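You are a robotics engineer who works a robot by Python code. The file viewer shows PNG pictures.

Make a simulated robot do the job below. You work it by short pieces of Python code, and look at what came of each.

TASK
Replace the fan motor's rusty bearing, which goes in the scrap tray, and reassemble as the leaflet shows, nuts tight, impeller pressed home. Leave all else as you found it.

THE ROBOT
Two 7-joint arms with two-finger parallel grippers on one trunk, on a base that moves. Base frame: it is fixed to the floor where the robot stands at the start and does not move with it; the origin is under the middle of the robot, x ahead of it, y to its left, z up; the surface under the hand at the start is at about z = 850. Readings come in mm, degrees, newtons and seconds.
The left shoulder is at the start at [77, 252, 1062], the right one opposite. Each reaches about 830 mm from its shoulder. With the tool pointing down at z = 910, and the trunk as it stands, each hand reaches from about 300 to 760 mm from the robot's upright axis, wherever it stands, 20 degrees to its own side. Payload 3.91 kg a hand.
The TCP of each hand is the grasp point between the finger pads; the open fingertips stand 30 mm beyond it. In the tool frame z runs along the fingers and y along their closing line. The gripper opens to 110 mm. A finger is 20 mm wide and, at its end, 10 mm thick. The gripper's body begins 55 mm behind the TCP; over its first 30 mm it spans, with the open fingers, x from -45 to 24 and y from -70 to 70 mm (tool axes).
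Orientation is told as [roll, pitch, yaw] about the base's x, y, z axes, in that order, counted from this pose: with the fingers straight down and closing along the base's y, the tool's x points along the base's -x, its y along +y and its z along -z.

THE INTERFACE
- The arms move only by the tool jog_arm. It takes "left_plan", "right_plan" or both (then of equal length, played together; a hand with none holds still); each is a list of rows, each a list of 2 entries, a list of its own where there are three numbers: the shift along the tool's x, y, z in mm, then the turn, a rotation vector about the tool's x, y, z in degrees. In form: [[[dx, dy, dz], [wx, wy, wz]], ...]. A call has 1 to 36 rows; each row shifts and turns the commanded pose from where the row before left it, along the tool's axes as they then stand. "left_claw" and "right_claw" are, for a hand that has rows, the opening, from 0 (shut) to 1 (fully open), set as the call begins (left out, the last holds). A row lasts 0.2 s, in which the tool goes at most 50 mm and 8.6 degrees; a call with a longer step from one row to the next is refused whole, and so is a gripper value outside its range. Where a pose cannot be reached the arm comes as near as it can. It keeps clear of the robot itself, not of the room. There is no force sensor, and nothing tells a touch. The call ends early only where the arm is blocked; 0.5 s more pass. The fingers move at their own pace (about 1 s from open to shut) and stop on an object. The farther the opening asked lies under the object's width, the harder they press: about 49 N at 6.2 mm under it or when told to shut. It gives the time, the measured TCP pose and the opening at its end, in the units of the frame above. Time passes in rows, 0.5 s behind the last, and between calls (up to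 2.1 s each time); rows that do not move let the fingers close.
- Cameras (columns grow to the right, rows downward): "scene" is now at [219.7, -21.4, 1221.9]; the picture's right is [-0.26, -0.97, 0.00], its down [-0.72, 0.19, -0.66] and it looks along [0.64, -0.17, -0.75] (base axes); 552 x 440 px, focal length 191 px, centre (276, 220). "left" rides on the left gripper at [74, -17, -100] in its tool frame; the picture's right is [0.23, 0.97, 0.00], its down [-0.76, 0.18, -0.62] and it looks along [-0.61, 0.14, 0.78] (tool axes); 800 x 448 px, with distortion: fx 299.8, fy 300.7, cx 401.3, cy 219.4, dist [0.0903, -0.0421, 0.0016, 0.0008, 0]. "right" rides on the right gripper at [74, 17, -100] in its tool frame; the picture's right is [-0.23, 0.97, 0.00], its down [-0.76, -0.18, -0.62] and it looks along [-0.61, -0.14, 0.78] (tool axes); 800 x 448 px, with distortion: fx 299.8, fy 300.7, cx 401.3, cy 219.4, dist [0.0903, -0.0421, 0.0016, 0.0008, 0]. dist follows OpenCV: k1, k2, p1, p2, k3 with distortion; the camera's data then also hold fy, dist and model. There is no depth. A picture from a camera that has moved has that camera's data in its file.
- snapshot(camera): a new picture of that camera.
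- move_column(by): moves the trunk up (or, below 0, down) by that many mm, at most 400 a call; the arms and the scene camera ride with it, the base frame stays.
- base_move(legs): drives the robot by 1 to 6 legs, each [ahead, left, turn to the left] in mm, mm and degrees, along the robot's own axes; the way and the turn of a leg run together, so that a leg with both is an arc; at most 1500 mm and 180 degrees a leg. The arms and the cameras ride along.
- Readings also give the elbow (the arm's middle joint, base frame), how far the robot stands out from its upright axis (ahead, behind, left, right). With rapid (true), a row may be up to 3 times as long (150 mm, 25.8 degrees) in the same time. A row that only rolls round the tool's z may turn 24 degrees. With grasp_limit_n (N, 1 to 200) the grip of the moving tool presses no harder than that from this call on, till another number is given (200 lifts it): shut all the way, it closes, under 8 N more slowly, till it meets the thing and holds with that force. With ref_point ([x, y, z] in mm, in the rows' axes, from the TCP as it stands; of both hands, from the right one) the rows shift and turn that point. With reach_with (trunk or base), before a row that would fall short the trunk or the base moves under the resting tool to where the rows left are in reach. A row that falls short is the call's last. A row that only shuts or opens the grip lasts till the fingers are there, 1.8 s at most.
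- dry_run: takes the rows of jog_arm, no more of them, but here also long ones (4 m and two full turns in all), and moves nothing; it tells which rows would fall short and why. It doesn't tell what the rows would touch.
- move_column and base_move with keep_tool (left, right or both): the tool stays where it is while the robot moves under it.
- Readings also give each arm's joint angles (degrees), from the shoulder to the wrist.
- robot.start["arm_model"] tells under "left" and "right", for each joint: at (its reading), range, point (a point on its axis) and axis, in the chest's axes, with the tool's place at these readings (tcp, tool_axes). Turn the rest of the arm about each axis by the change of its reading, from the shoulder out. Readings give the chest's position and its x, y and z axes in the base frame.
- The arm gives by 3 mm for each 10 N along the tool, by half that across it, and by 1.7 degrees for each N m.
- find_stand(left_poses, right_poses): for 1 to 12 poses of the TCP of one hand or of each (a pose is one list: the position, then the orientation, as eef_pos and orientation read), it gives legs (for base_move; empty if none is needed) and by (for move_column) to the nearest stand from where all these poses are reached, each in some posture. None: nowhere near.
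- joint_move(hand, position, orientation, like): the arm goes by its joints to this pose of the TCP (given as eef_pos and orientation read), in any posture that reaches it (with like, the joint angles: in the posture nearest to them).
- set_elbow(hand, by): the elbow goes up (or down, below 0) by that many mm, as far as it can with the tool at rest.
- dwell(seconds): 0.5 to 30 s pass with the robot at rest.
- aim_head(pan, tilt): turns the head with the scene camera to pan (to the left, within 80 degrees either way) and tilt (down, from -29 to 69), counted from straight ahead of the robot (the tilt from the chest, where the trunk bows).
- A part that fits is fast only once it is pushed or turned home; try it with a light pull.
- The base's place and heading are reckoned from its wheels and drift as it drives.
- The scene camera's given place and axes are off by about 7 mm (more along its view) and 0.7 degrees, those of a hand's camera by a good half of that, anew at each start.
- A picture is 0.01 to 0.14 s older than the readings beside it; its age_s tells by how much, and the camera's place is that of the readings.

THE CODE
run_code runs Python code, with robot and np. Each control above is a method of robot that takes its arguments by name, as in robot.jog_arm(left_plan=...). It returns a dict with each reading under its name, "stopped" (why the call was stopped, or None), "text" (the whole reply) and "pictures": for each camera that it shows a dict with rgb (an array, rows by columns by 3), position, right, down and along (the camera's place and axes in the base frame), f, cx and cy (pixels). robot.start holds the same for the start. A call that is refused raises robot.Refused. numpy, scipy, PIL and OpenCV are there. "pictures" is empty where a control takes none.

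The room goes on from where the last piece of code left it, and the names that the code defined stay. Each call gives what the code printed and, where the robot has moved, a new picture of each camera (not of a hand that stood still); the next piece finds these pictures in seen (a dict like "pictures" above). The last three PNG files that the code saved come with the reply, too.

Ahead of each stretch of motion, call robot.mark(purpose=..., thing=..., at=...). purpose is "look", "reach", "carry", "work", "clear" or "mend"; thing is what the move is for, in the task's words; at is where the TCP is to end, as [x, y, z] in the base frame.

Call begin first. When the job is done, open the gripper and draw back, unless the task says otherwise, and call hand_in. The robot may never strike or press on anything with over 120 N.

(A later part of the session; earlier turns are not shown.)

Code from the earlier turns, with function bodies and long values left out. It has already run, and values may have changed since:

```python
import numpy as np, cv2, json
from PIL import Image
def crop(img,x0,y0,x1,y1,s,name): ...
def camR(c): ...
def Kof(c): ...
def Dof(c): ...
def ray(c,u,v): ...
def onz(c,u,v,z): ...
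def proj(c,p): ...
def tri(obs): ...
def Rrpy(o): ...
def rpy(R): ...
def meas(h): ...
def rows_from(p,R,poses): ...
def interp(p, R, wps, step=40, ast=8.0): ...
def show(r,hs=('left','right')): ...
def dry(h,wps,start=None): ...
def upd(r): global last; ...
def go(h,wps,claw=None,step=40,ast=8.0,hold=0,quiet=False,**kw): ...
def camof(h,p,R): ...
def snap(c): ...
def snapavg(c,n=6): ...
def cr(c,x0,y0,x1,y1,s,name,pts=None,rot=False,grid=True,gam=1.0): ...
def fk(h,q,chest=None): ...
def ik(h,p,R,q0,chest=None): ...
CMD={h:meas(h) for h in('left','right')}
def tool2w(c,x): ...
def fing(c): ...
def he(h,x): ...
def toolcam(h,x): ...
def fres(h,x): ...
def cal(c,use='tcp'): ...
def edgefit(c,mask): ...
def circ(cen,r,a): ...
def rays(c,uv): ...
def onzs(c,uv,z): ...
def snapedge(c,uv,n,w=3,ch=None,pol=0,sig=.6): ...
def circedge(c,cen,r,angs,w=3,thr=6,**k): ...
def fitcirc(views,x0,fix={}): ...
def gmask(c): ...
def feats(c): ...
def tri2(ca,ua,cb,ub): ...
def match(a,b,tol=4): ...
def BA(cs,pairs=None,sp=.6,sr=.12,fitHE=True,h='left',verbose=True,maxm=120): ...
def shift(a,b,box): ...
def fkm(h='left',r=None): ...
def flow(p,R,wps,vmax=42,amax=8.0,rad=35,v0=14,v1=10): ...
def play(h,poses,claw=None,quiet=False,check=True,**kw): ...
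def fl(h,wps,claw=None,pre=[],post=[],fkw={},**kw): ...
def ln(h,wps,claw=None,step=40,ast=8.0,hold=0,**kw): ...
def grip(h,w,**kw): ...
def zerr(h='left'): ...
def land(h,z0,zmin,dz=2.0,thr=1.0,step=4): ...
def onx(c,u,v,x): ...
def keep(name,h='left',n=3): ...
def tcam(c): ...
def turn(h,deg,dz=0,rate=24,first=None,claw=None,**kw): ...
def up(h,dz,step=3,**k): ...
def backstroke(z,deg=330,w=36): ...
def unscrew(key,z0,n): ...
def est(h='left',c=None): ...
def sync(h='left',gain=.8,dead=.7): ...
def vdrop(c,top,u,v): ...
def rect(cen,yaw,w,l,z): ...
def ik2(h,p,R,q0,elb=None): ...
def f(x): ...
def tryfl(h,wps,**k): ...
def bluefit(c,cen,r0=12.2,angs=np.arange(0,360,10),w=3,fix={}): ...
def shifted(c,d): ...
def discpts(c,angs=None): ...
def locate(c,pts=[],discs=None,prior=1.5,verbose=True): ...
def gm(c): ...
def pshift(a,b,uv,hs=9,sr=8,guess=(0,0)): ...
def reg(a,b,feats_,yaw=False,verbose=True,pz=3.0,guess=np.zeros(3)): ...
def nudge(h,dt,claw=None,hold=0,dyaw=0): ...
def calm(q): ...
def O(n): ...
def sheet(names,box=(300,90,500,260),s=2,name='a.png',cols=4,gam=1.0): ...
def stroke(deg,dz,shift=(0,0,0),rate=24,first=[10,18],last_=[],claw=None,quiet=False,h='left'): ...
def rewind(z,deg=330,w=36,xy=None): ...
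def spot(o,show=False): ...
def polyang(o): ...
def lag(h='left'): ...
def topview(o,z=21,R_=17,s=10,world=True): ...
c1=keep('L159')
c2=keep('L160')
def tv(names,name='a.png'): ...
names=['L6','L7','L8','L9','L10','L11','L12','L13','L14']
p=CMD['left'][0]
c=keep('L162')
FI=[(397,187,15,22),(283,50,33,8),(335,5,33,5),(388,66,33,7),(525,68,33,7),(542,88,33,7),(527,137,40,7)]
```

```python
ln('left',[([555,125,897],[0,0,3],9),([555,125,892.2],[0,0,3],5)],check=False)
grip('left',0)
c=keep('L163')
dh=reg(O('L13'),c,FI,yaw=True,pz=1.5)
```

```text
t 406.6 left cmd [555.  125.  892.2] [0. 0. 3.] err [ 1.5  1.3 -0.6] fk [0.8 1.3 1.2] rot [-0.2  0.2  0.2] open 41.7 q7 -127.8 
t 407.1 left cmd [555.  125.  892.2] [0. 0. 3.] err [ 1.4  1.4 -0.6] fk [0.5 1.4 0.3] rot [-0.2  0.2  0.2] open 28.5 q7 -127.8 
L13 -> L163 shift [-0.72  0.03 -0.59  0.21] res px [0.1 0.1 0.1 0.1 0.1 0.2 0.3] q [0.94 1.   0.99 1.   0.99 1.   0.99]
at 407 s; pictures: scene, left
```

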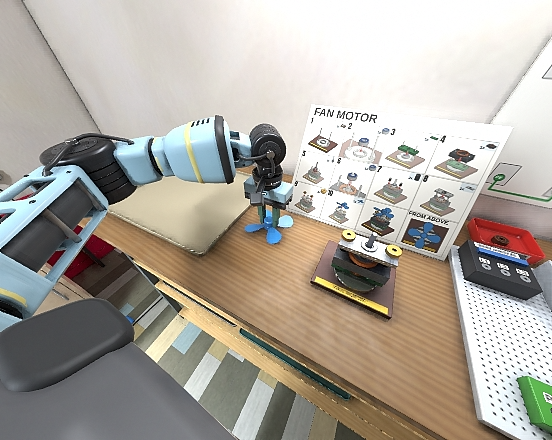

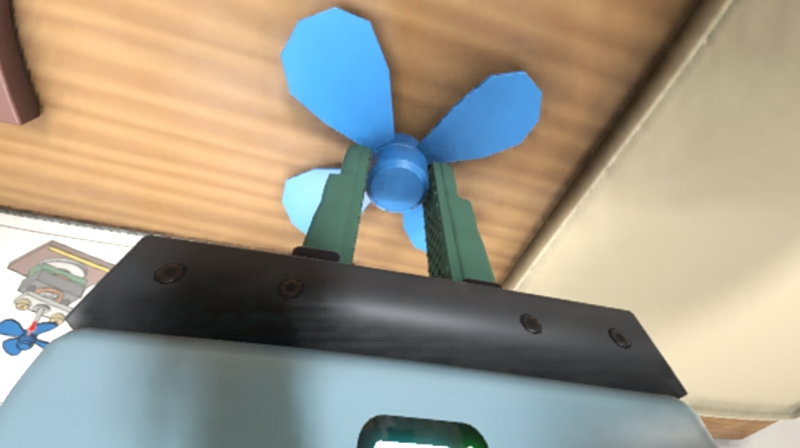

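```python
cr(O('L11'),250,0,560,270,4,'a.png');cr(O('L8'),250,0,560,270,4,'b.png')
```

```text
at 407 s; pictures: a.png, b.png
```

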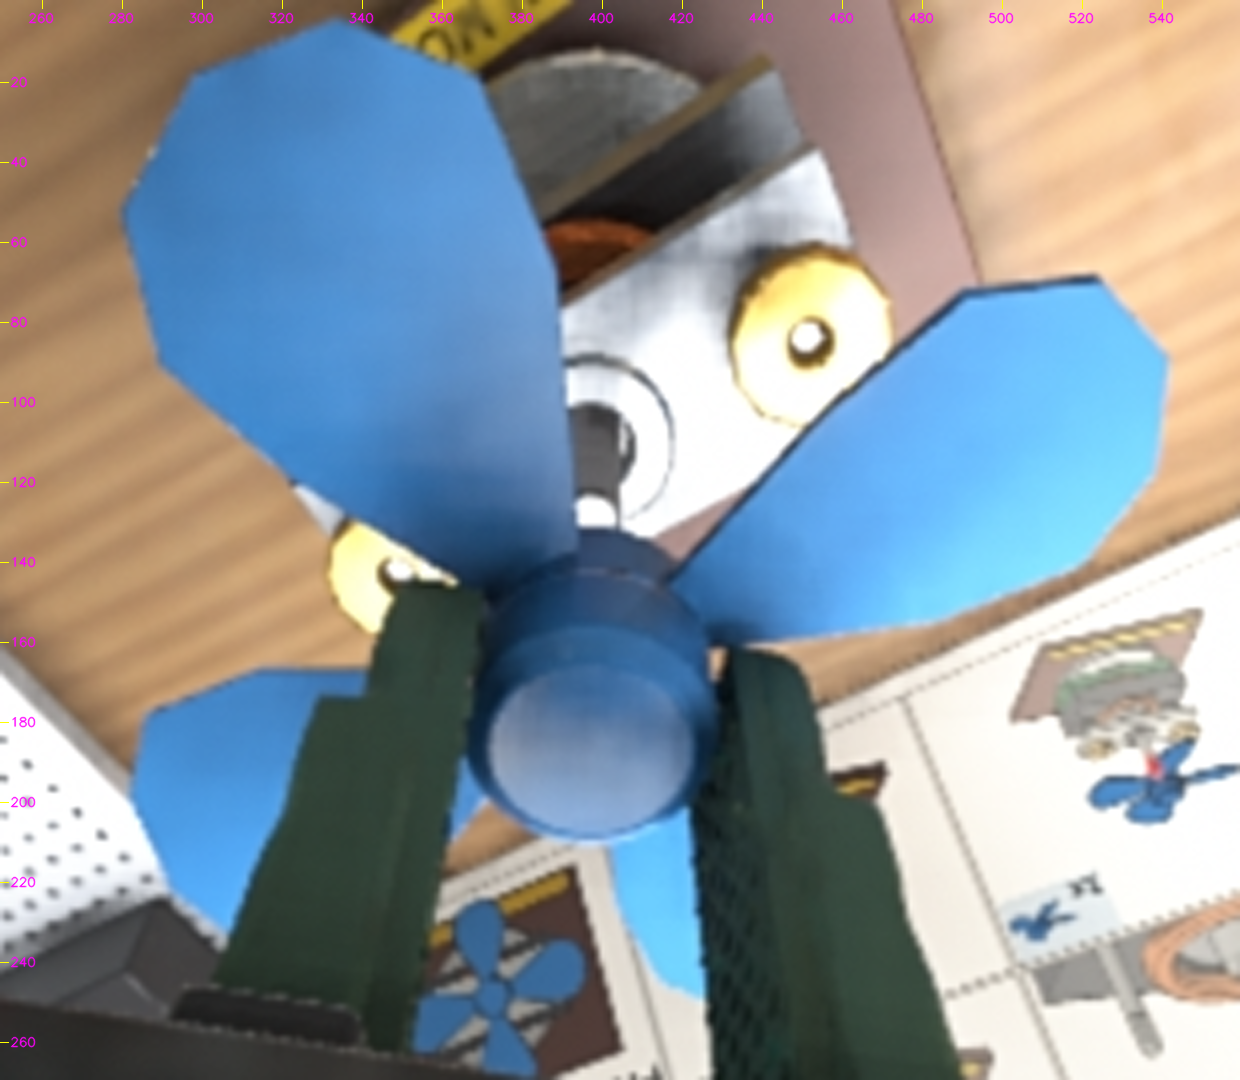

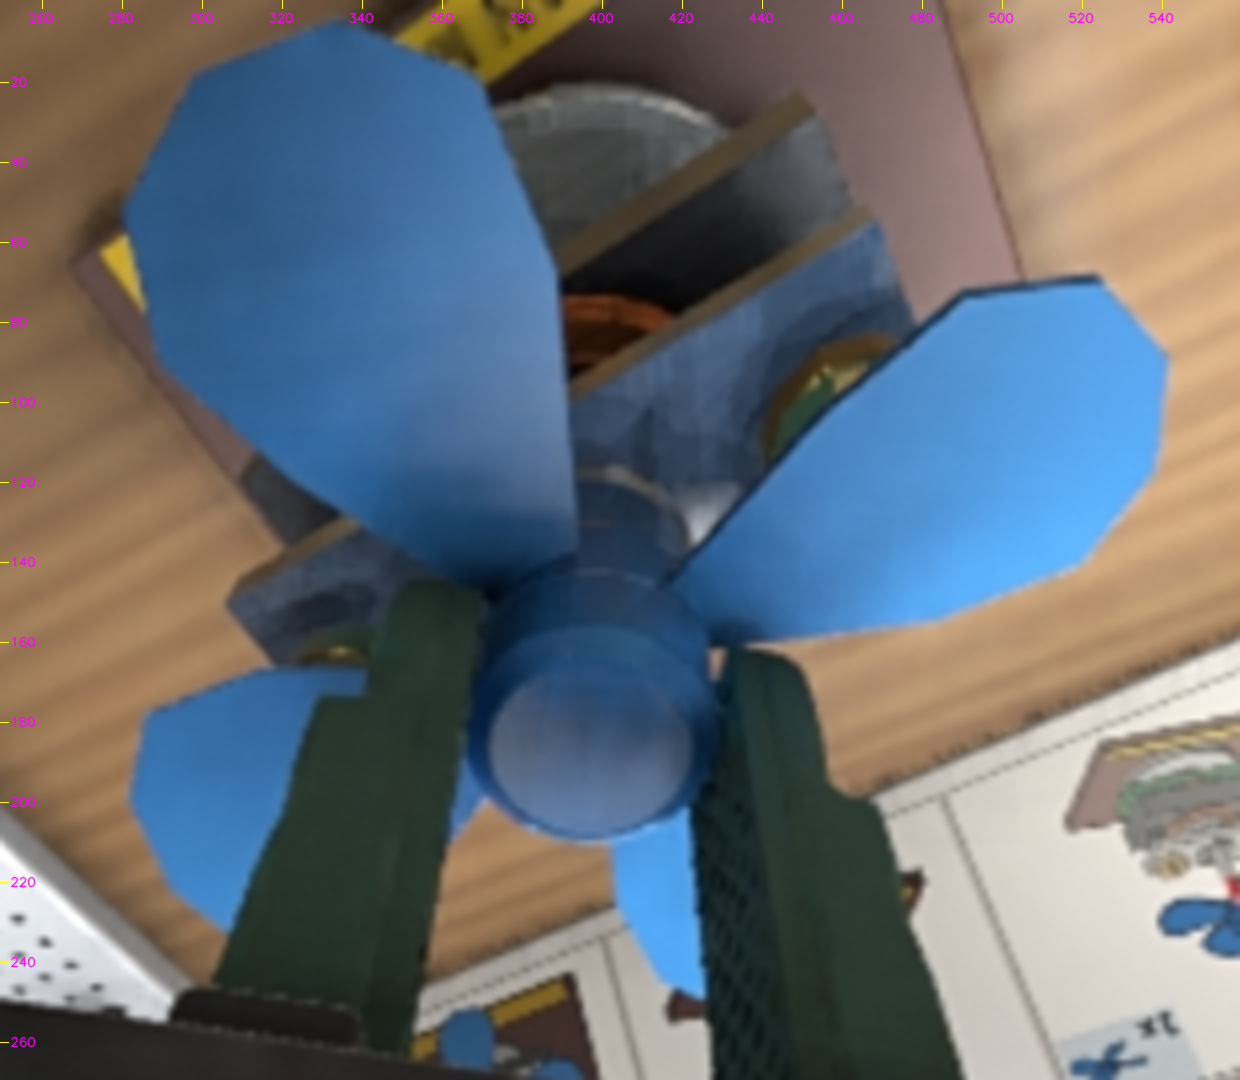

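```python
robot.mark(purpose='carry',thing='impeller',at=[517.5,-121.5,1017])
fl('left',[([553,123,1068],[0,0,-5],65),([517.5,-121.5,1066],[0,0,-40])])
c=keep('L164')
dh=reg(O('L11'),c,FI[1:],yaw=True,pz=1.5)
F11=[(452,84.5,101,9),(349,143,101,6),(398.5,126,80,5),(408,100,110,10),(454,37,114,6)]
d=reg(O('L11'),c,F11,yaw=True,pz=1.5)
sheet(['L11',c],box=(320,20,490,220),s=4,cols=2)
```

```text
t 409.9 left cmd [ 517.5 -121.5 1066. ] [  0.   0. -40.] err [1.  1.  0.7] fk [1.7 1.8 0.5] rot [-0.1 -0.2  0.2] open 28.5 q7 -149.8 
L11 -> L164 shift [-0.64  0.05 -0.26  0.13] res px [0.  0.1 3.7 0.5 0.2 2.2] q [1.   0.96 0.96 0.99 0.99 0.99]
L11 -> L164 shift [ 0.83 -0.47  0.05  1.06] res px [0.6 2.5 0.5 0.3 0.2] q [0.98 0.39 0.6  0.93 0.98]
at 410 s; pictures: scene, left, a.png
```

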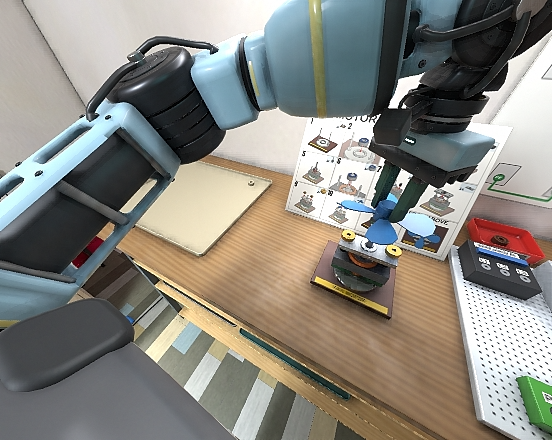

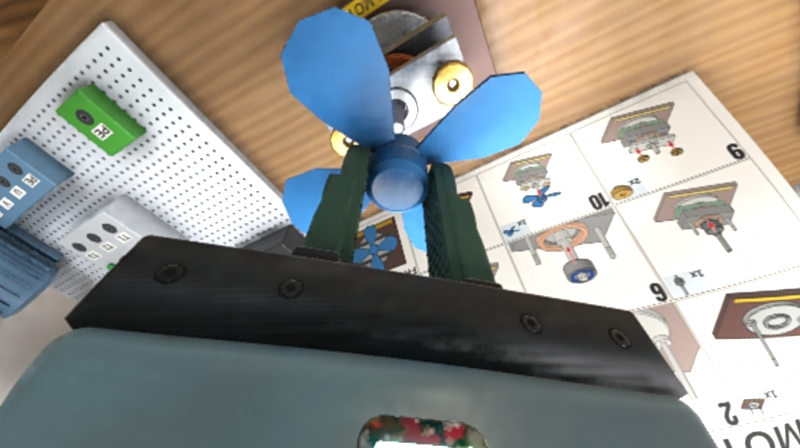

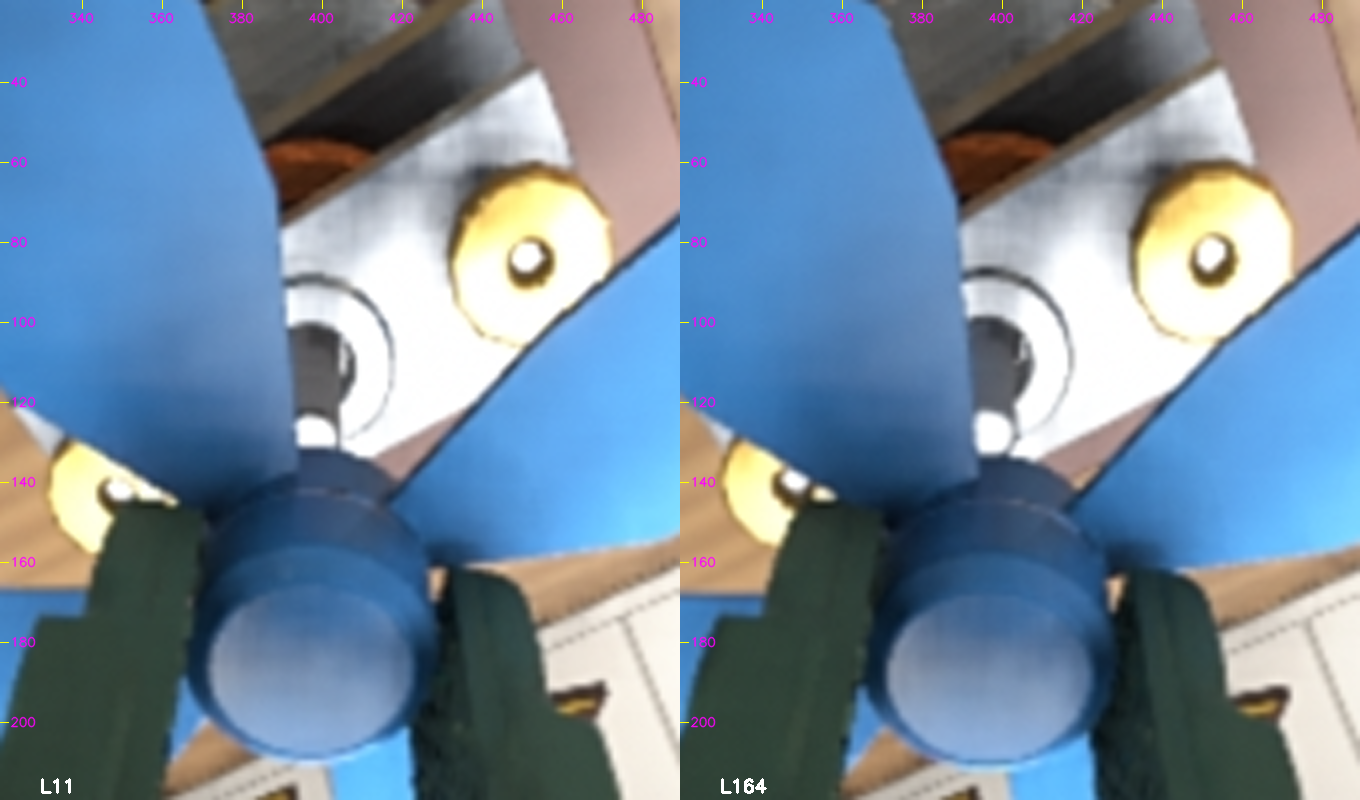

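```python
t=tcam(c)
for z in (79,80,81): print('shaft',onz(t,397.7,127.6,z))
print('hub top',onz(t,397,188,14.5),onz(t,397.3,186,15))
cr(O('L10'),330,20,490,170,7,'a.png',gam=.7)
for n in ['L10','L9','L8']:
    dz=O(n)['cmd'][0][2]-1066
    print(n);reg(O('L11'),O(n),[(454,37,114,6),(442,16,146,6),(400,12,196,8),(365,8,209,9)],guess=np.array([0,0,dz]),pz=.7)
```

```text
shaft [ 2.34 -0.78 79.  ]
shaft [ 1.95 -0.7  80.  ]
shaft [ 1.55 -0.62 81.  ]
hub top [ 0.49 -0.03 14.5 ] [ 1.25 -0.06 15.  ]
L10
L11 -> L10 shift [ -0.13   0.65 -34.94  -0.  ] res px [0.4 0.6 1.7 6.5] q [0.96 0.88 0.94 0.73]
L9
L11 -> L9 shift [  0.2    0.61 -43.94   0.  ] res px [0.2 0.5 1.1 7.1] q [0.92 0.9  0.92 0.69]
L8
L11 -> L8 shift [  0.05   0.64 -49.09   0.  ] res px [0.1 0.8 2.5 7.1] q [0.88 0.89 0.89 0.57]
at 410 s; pictures: a.png
```

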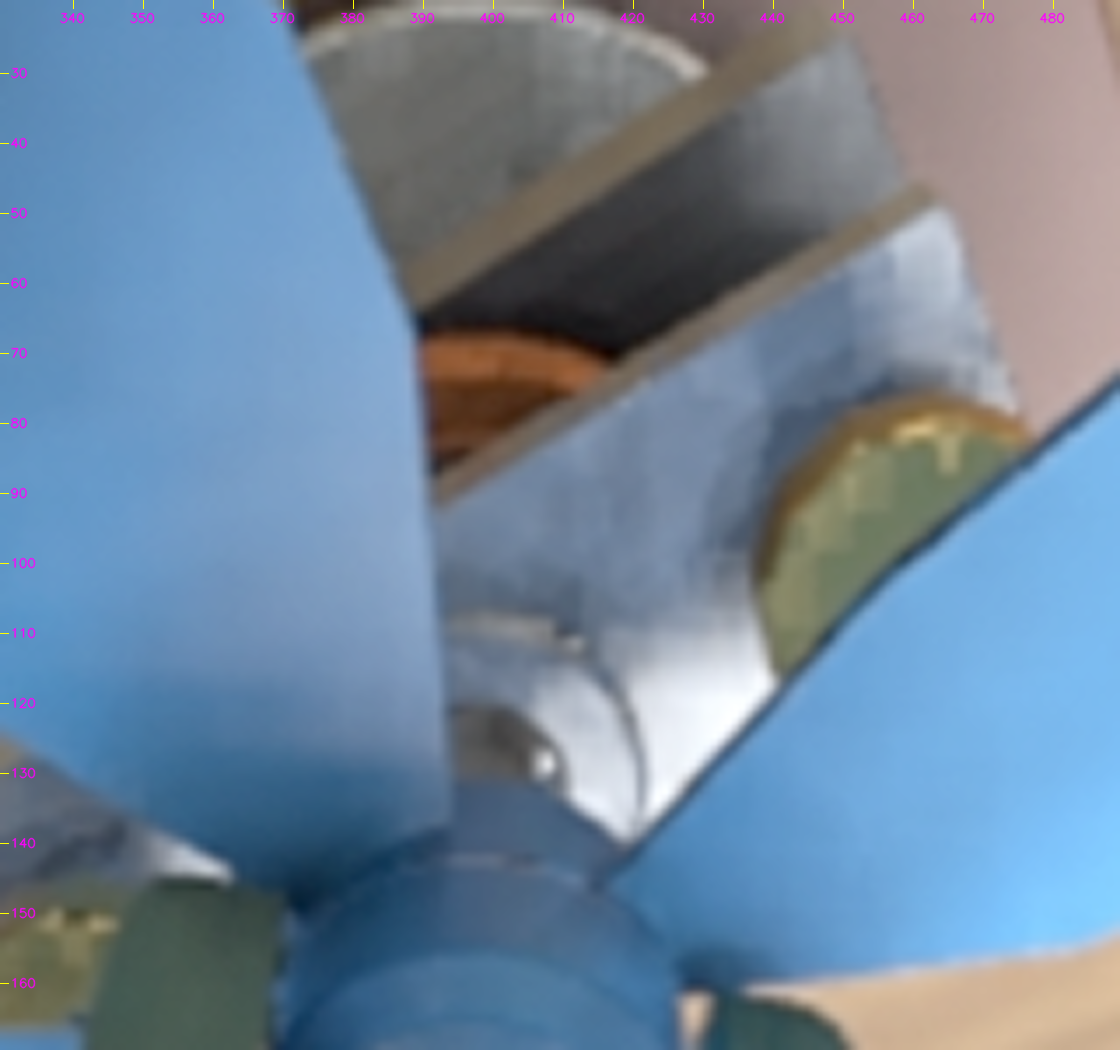

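```python
p,R=CMD['left'];q=p+R@np.array([1.3,-0.9,0])
ln('left',[([q[0],q[1],1044],[0,0,-40],11),([q[0],q[1],1037],[0,0,-40],7)],check=False)
c2=keep('L165')
FS=[(454,37,114,6),(442,16,146,6),(452,84.5,101,5),(440,70,101,7),(408,96,110,9)]
d=reg(c,c2,FS,guess=np.array([-1.3,.9,-29]),pz=.7)
d=reg(O('L10'),c2,[(464,48,80,6),(450,23,112,6),(410,113,75,8),(445,88,66,8)],guess=np.array([0,0,6]),pz=.7)
sheet(['L10',c2],box=(330,20,490,170),s=4,cols=2,gam=.7)
```

```text
t 411.1 left cmd [ 515.9 -121.4 1037. ] [  0.   0. -40.] err [2.  2.6 0.9] fk [ 1.7  2.5 -0. ] rot [-0.1 -0.2  0.2] open 28.5 q7 -148.2 
L164 -> L165 shift [ -1.71  -0.04 -29.22  -0.  ] res px [0.1 0.5 6.9 1.7 1.9] q [0.95 0.87 0.65 0.86 0.72]
L10 -> L165 shift [-1.25 -0.37  5.8   0.  ] res px [0.4 2.6 1.9 0.5] q [0.98 0.9  0.66 0.88]
at 411 s; pictures: scene, left, a.png
```

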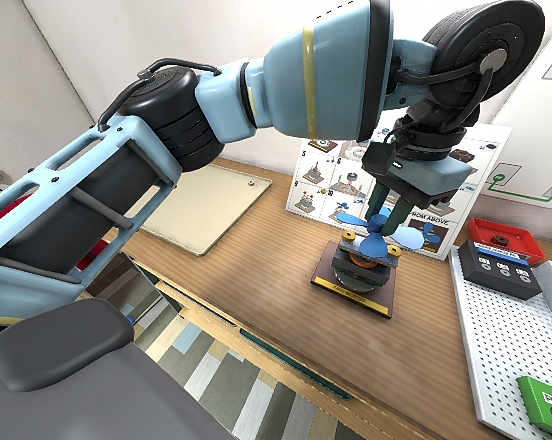

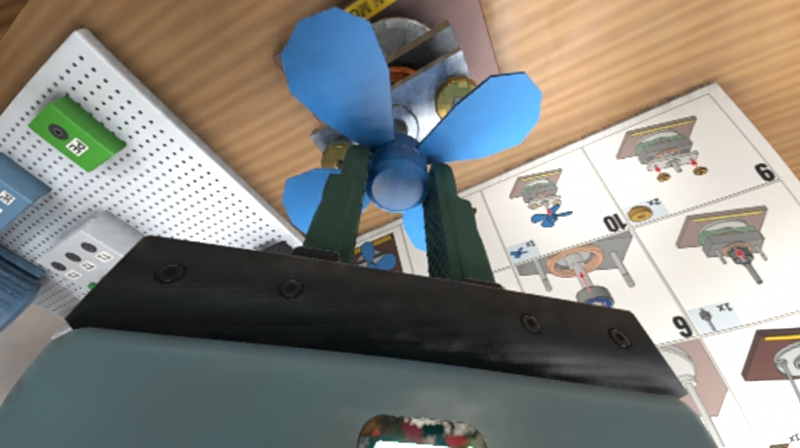

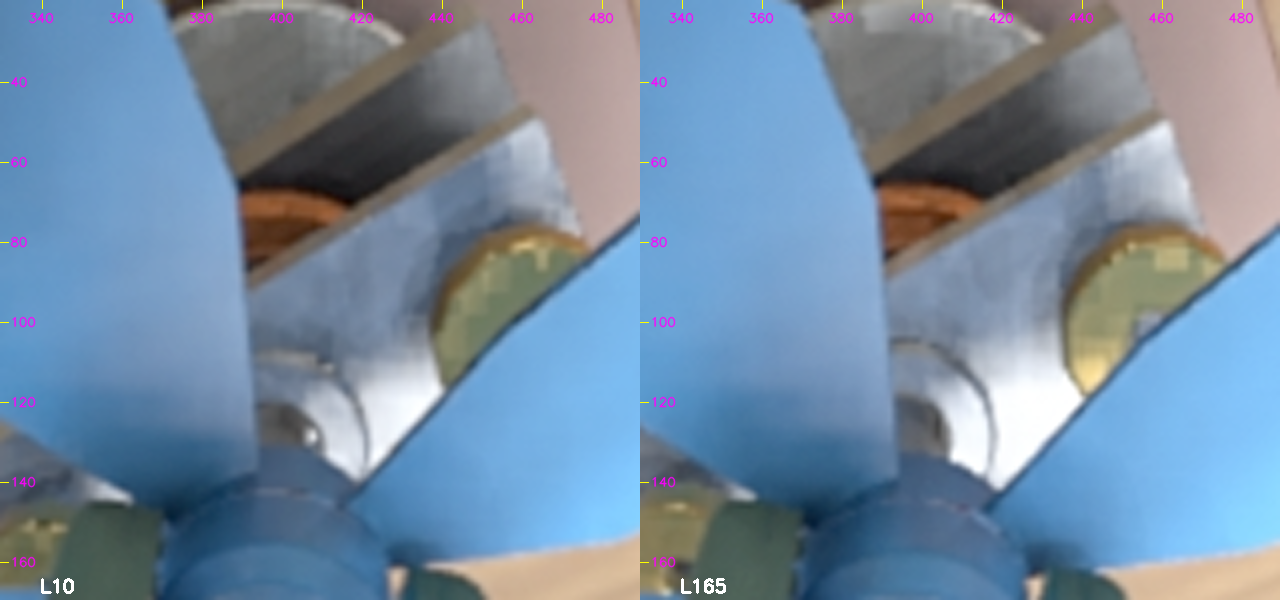

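```python
p,R=CMD['left'];q=p+R@np.array([-0.2,-0.9,0])
ln('left',[([q[0],q[1],1034.5],[0,0,-40],3),([q[0],q[1],1025],[0,0,-40],2.5)],check=False)
c3=keep('L166')
F10=[(464,48,80,6),(450,23,112,6),(445,88,66,8)]
d=reg(O('L10'),c3,F10,guess=np.array([0,0,-6]),pz=1.5)
dh=reg(O('L11'),c3,[FI[0]]+FI[1:2]+FI[3:6],yaw=True,pz=1.5)
sheet(['L9',c3],box=(330,20,490,220),s=4,cols=2,gam=.7)
```

```text
t 412.4 left cmd [ 515.5 -122.2 1025. ] [  0.   0. -40.] err [1.3 2.2 2.3] fk [0.6 1.5 1. ] rot [-0.1 -0.2  0.4] open 28.5 q7 -147.5 
L10 -> L166 shift [-0.92  1.22 -7.21  0.  ] res px [0.2 2.6 1.6] q [0.9  0.9  0.71]
L11 -> L166 shift [-0.65 -0.09 -0.68  0.26] res px [0.4 0.4 6.7 0.  0.4] q [0.93 0.91 0.91 0.97 0.98]
at 412 s; pictures: scene, left, a.png
```

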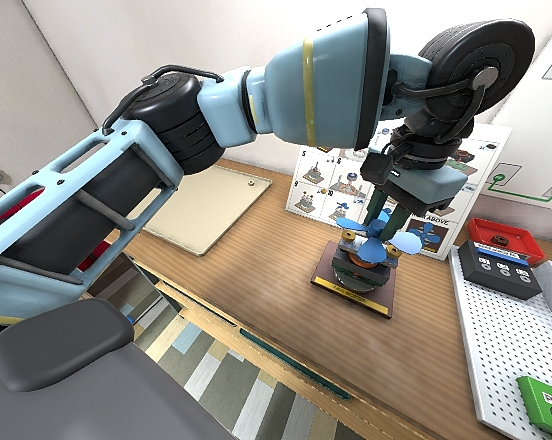

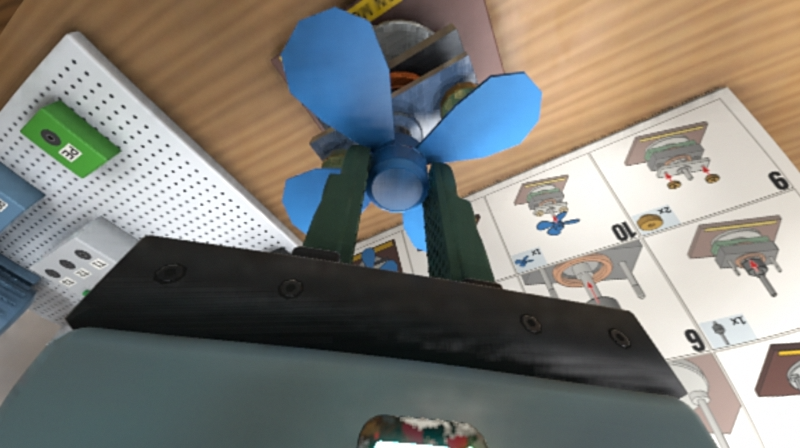

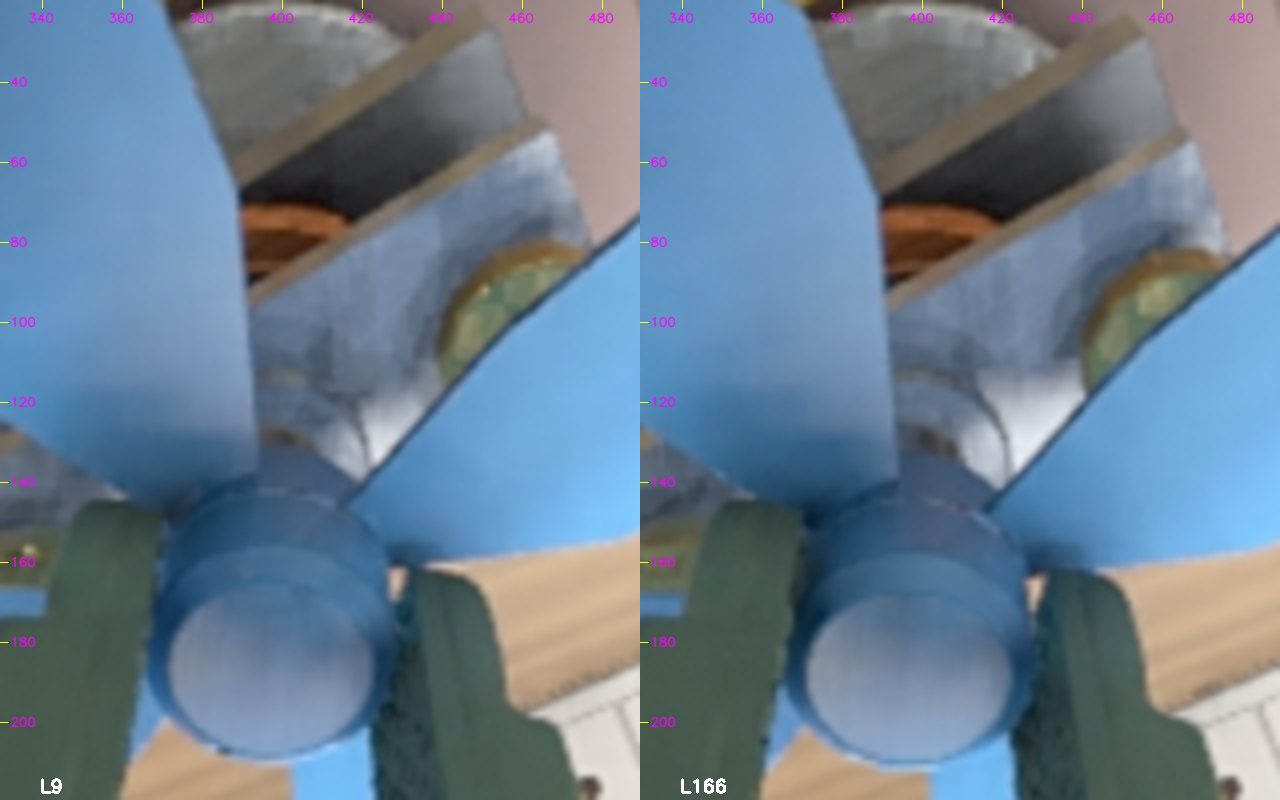

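```python
robot.mark(purpose='work',thing='impeller',at=[q[0],q[1],1016])
ln('left',[([q[0],q[1],1011],[0,0,-40],2.5)],check=False,hold=1)
c4=keep('L167')
F8=[(468,54,65,6),(450,25,97,6),(268,65,160,6),(276,62,160,5),(307,150,65,6)]
d=reg(O('L8'),c4,F8,yaw=True,pz=3)
dh=reg(O('L8'),c4,[FI[0]]+FI[1:2]+FI[4:6],yaw=True,pz=1.5)
print(O('L8')['meas'][0],meas('left')[0],fkm('left')[0])
sheet(['L8',c4],box=(260,20,490,220),s=3,cols=2,gam=.7)
```

```text
t 413.8 left cmd [ 515.5 -122.2 1011. ] [  0.   0. -40.] err [-0.   1.5  8.1] fk [-1.   2.2  6.3] rot [-0.1 -0.4  0.4] open 28.5 q7 -147.1 
L8 -> L167 shift [-0.88  0.82 -1.53  1.44] res px [1.2 1.1 0.4 0.2 0.1] q [0.82 0.93 0.86 0.95 0.98]
L8 -> L167 shift [-0.51 -0.1  -0.42  0.58] res px [0.4 0.1 0.2 0.1] q [0.93 0.93 0.98 0.97]
[ 519.8 -118.4 1017.2] [ 515.5 -120.7 1019.1] [ 514.51 -119.93 1017.32]
at 414 s; pictures: scene, left, a.png
```

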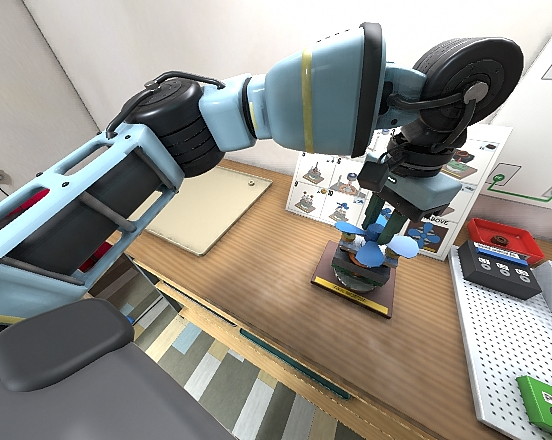

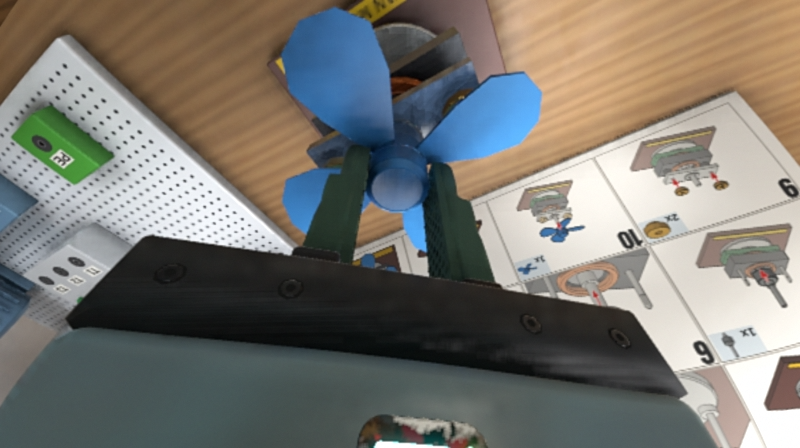

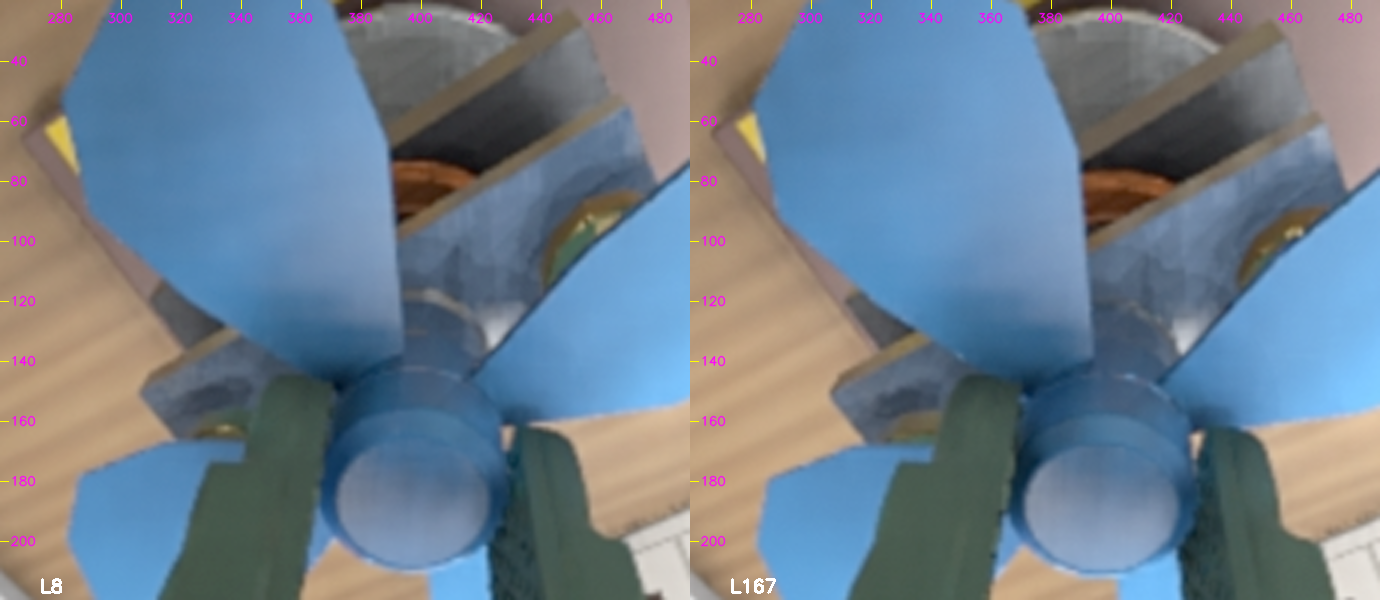

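```python
ln('left',[([q[0],q[1],1005],[0,0,-40],2.5)],check=False,hold=1)
c5=keep('L168')
F4=[(469,59,65,6),(453,28,97,6),(268,63,160,6),(276,60,160,5),(307,150,65,6),(63,35,165,8),(736,92,168,8)]
d=reg(c4,c5,F4,yaw=True,pz=3)
dh=reg(c4,c5,[FI[0]]+FI[1:2]+FI[4:6],yaw=True,pz=1.5)
print(meas('left')[0],fkm('left')[0])
sheet([c4,c5],box=(260,20,490,220),s=3,cols=2,gam=.7)
```

```text
t 414.7 left cmd [ 515.5 -122.2 1005. ] [  0.   0. -40.] err [-0.2  1.6 14. ] fk [ 0.7  1.4 12.1] rot [-0.2 -0.5  0.4] open 28.5 q7 -147.1 
L167 -> L168 shift [ 0.09  0.14 -0.11  0.04] res px [0.4 0.2 0.3 0.3 0.3 0.1 0.2] q [0.93 0.99 0.97 0.99 0.98 0.99 1.  ]
L167 -> L168 shift [ 0.03 -0.02 -0.    0.03] res px [0.1 0.  0.  0. ] q [0.99 1.   1.   1.  ]
[ 515.3 -120.6 1019. ] [ 516.22 -120.8  1017.05]
at 415 s; pictures: scene, a.png
```

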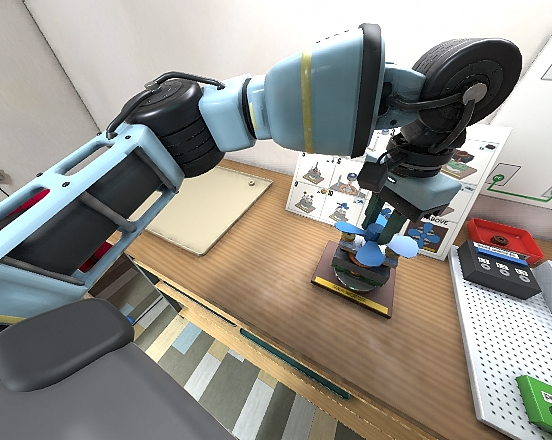

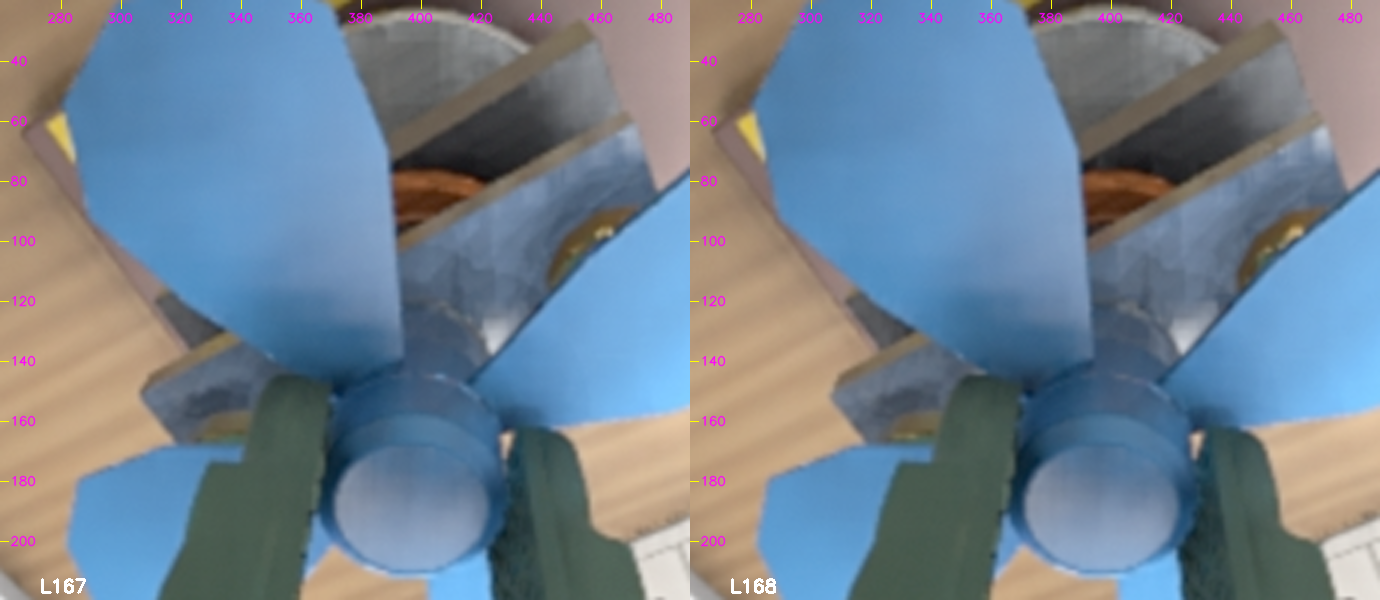

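```python
ln('left',[([q[0],q[1],1015],[0,0,-40],4),([q[0],q[1],1018.6],[0,0,-40],1.2)],check=False,hold=1)
c6=keep('L169')
d=reg(c4,c6,F4,yaw=True,pz=3)
dh=reg(c4,c6,[FI[0]]+FI[1:2]+FI[4:6],yaw=True,pz=1.5)
print(meas('left')[0],fkm('left')[0])
sheet([c4,c6],box=(260,20,490,220),s=3,cols=2,gam=.7)
```

```text
t 416.2 left cmd [ 515.5 -122.2 1018.6] [  0.   0. -40.] err [ 1.6  3.  -1.1] fk [ 0.5  1.7 -0.6] rot [-0.1 -0.1  0.2] open 28.5 q7 -147.2 
L167 -> L169 shift [ 0.35 -0.    0.34 -0.04] res px [0.7 0.3 0.1 0.1 0.3 0.1 0.4] q [0.96 0.98 0.98 0.99 0.99 0.99 0.99]
L167 -> L169 shift [ 0.02 -0.02  0.    0.03] res px [0.1 0.  0.2 0.2] q [0.99 1.   0.99 1.  ]
[ 517.1 -119.2 1017.5] [ 515.99 -120.44 1017.98]
at 416 s; pictures: scene, a.png
```

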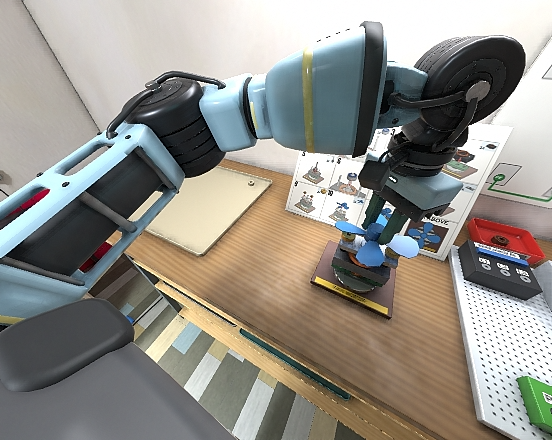

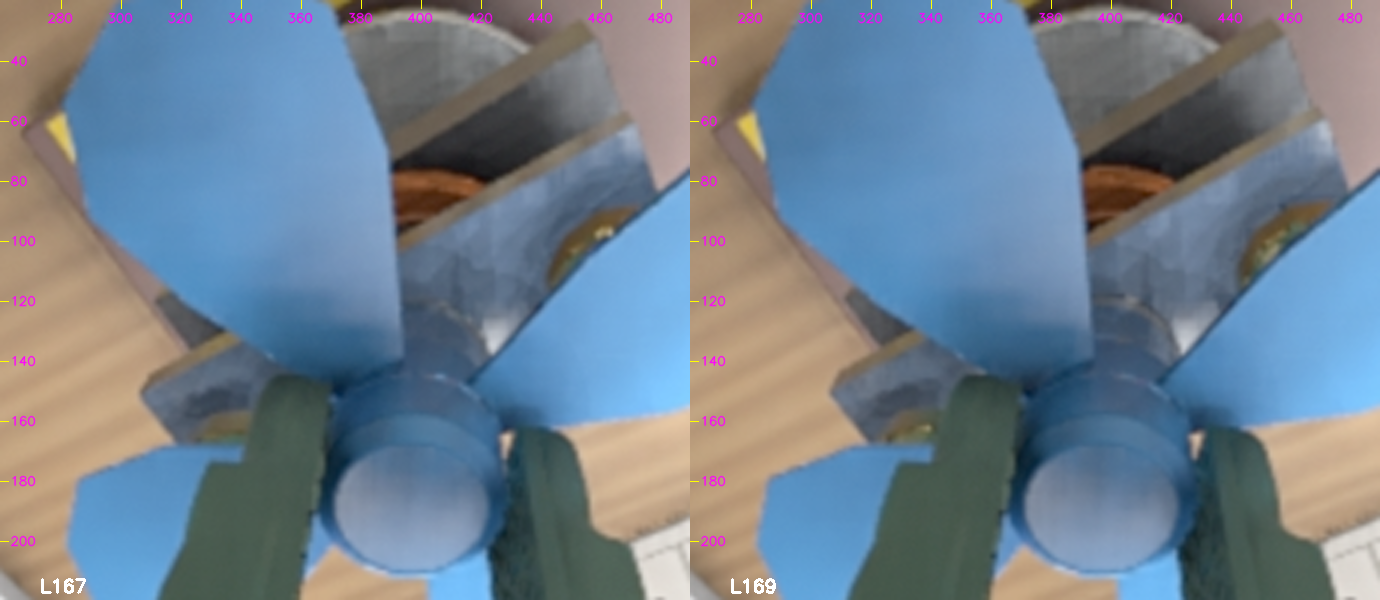

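```python
robot.mark(purpose='clear',thing='impeller',at=[q[0],q[1],1070])
grip('left',44)
c7=keep('L170')
d=reg(c6,c7,F4,yaw=True,pz=3)
dh=reg(c6,c7,[FI[0]]+FI[1:2]+FI[4:6],yaw=True,pz=3)
print(meas('left')[0],fkm('left')[0])
sheet(['L7',c7],box=(260,0,560,260),s=2.5 if False else 2,cols=2,gam=.7)
```

```text
t 416.8 left cmd [ 515.5 -122.2 1018.6] [  0.   0. -40.] err [1.3 0.4 0.6] fk [0.5 0.3 2. ] rot [-0.1 -0.1  0.2] open 43.6 q7 -147.4 
L169 -> L170 shift [1.09 0.35 2.7  0.01] res px [0.4 0.1 0.2 0.6 0.2 0.2 0.2] q [0.86 0.97 0.96 0.81 0.96 0.98 0.99]
L169 -> L170 shift [0.86 0.9  2.71 0.13] res px [0.6 0.1 0.  0.1] q [0.85 0.96 0.99 0.99]
[ 516.8 -121.8 1019.2] [ 515.97 -121.85 1020.58]
at 417 s; pictures: scene, left, a.png
```

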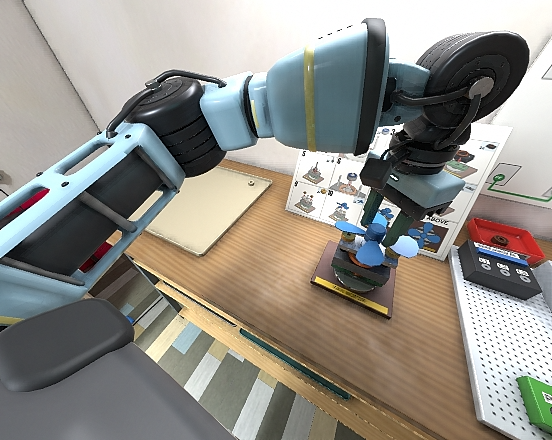

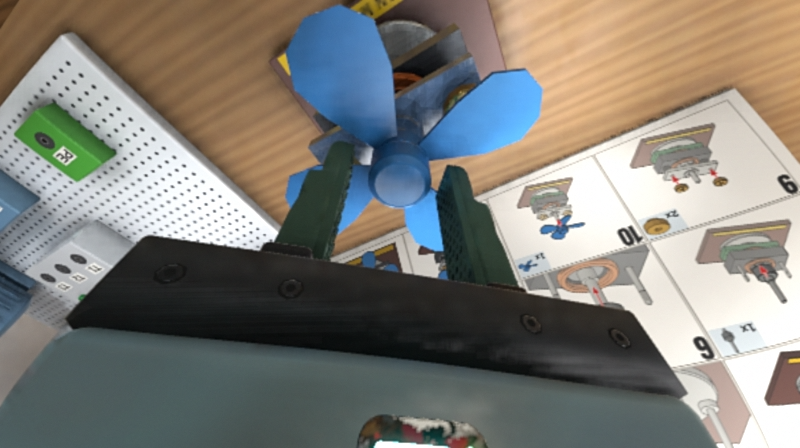

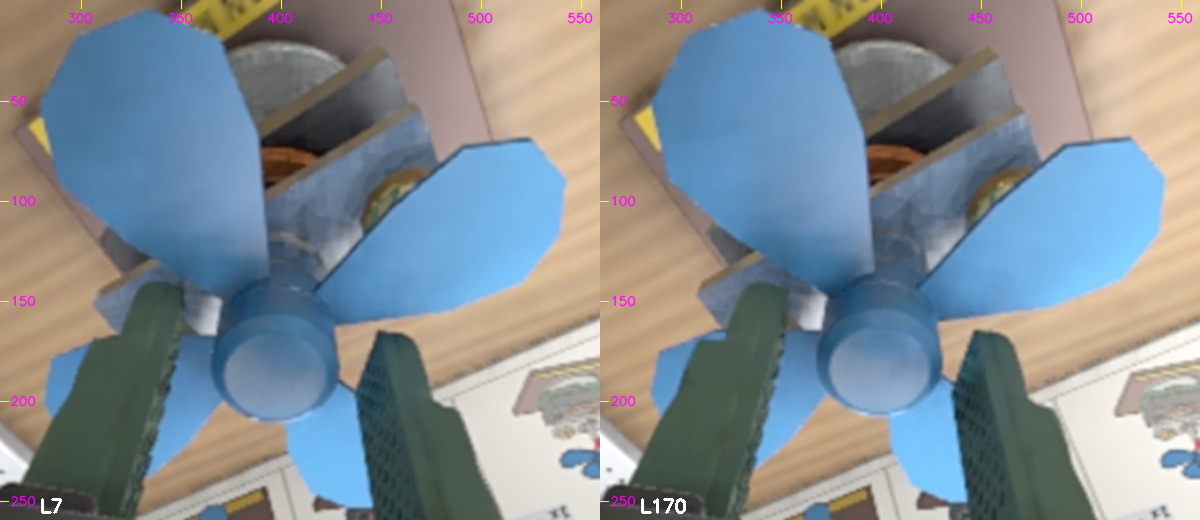

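```python
d=reg(O('L7'),c7,F8,yaw=True,pz=5,guess=np.array([0,0,2.]))
dh=reg(O('L7'),c7,[FI[0]]+FI[1:2]+FI[4:6],yaw=True,pz=5,guess=np.array([0,0,2.]))
robot.mark(purpose='clear',thing='impeller',at=[440,90,1090])
fl('left',[([q[0],q[1],1085],[0,0,-40],30),([440,90,1090],[0,0,-15])],claw=60)
c8=keep('L171')
s=snapavg('scene',6)
cr(s,290,190,552,340,5,'a.png')
s00=robot.start['pictures']['scene']
Image.fromarray(s['rgb']).resize((1104,880),Image.BICUBIC).save('b.png')
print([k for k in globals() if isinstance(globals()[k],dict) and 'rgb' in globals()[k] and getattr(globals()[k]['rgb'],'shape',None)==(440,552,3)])
```

```text
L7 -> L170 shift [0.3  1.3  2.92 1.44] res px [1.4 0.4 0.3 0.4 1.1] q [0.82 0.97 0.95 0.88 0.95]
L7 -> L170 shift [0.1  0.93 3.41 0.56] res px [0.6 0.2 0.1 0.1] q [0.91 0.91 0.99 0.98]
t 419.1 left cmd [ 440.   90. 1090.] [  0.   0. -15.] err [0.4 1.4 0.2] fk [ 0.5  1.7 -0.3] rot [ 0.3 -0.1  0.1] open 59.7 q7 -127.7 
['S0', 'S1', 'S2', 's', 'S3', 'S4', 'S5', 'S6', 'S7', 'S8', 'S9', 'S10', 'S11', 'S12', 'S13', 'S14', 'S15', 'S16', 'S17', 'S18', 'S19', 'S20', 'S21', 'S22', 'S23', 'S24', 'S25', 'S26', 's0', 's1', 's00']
at 419 s; pictures: scene, left, a.png, b.png
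```

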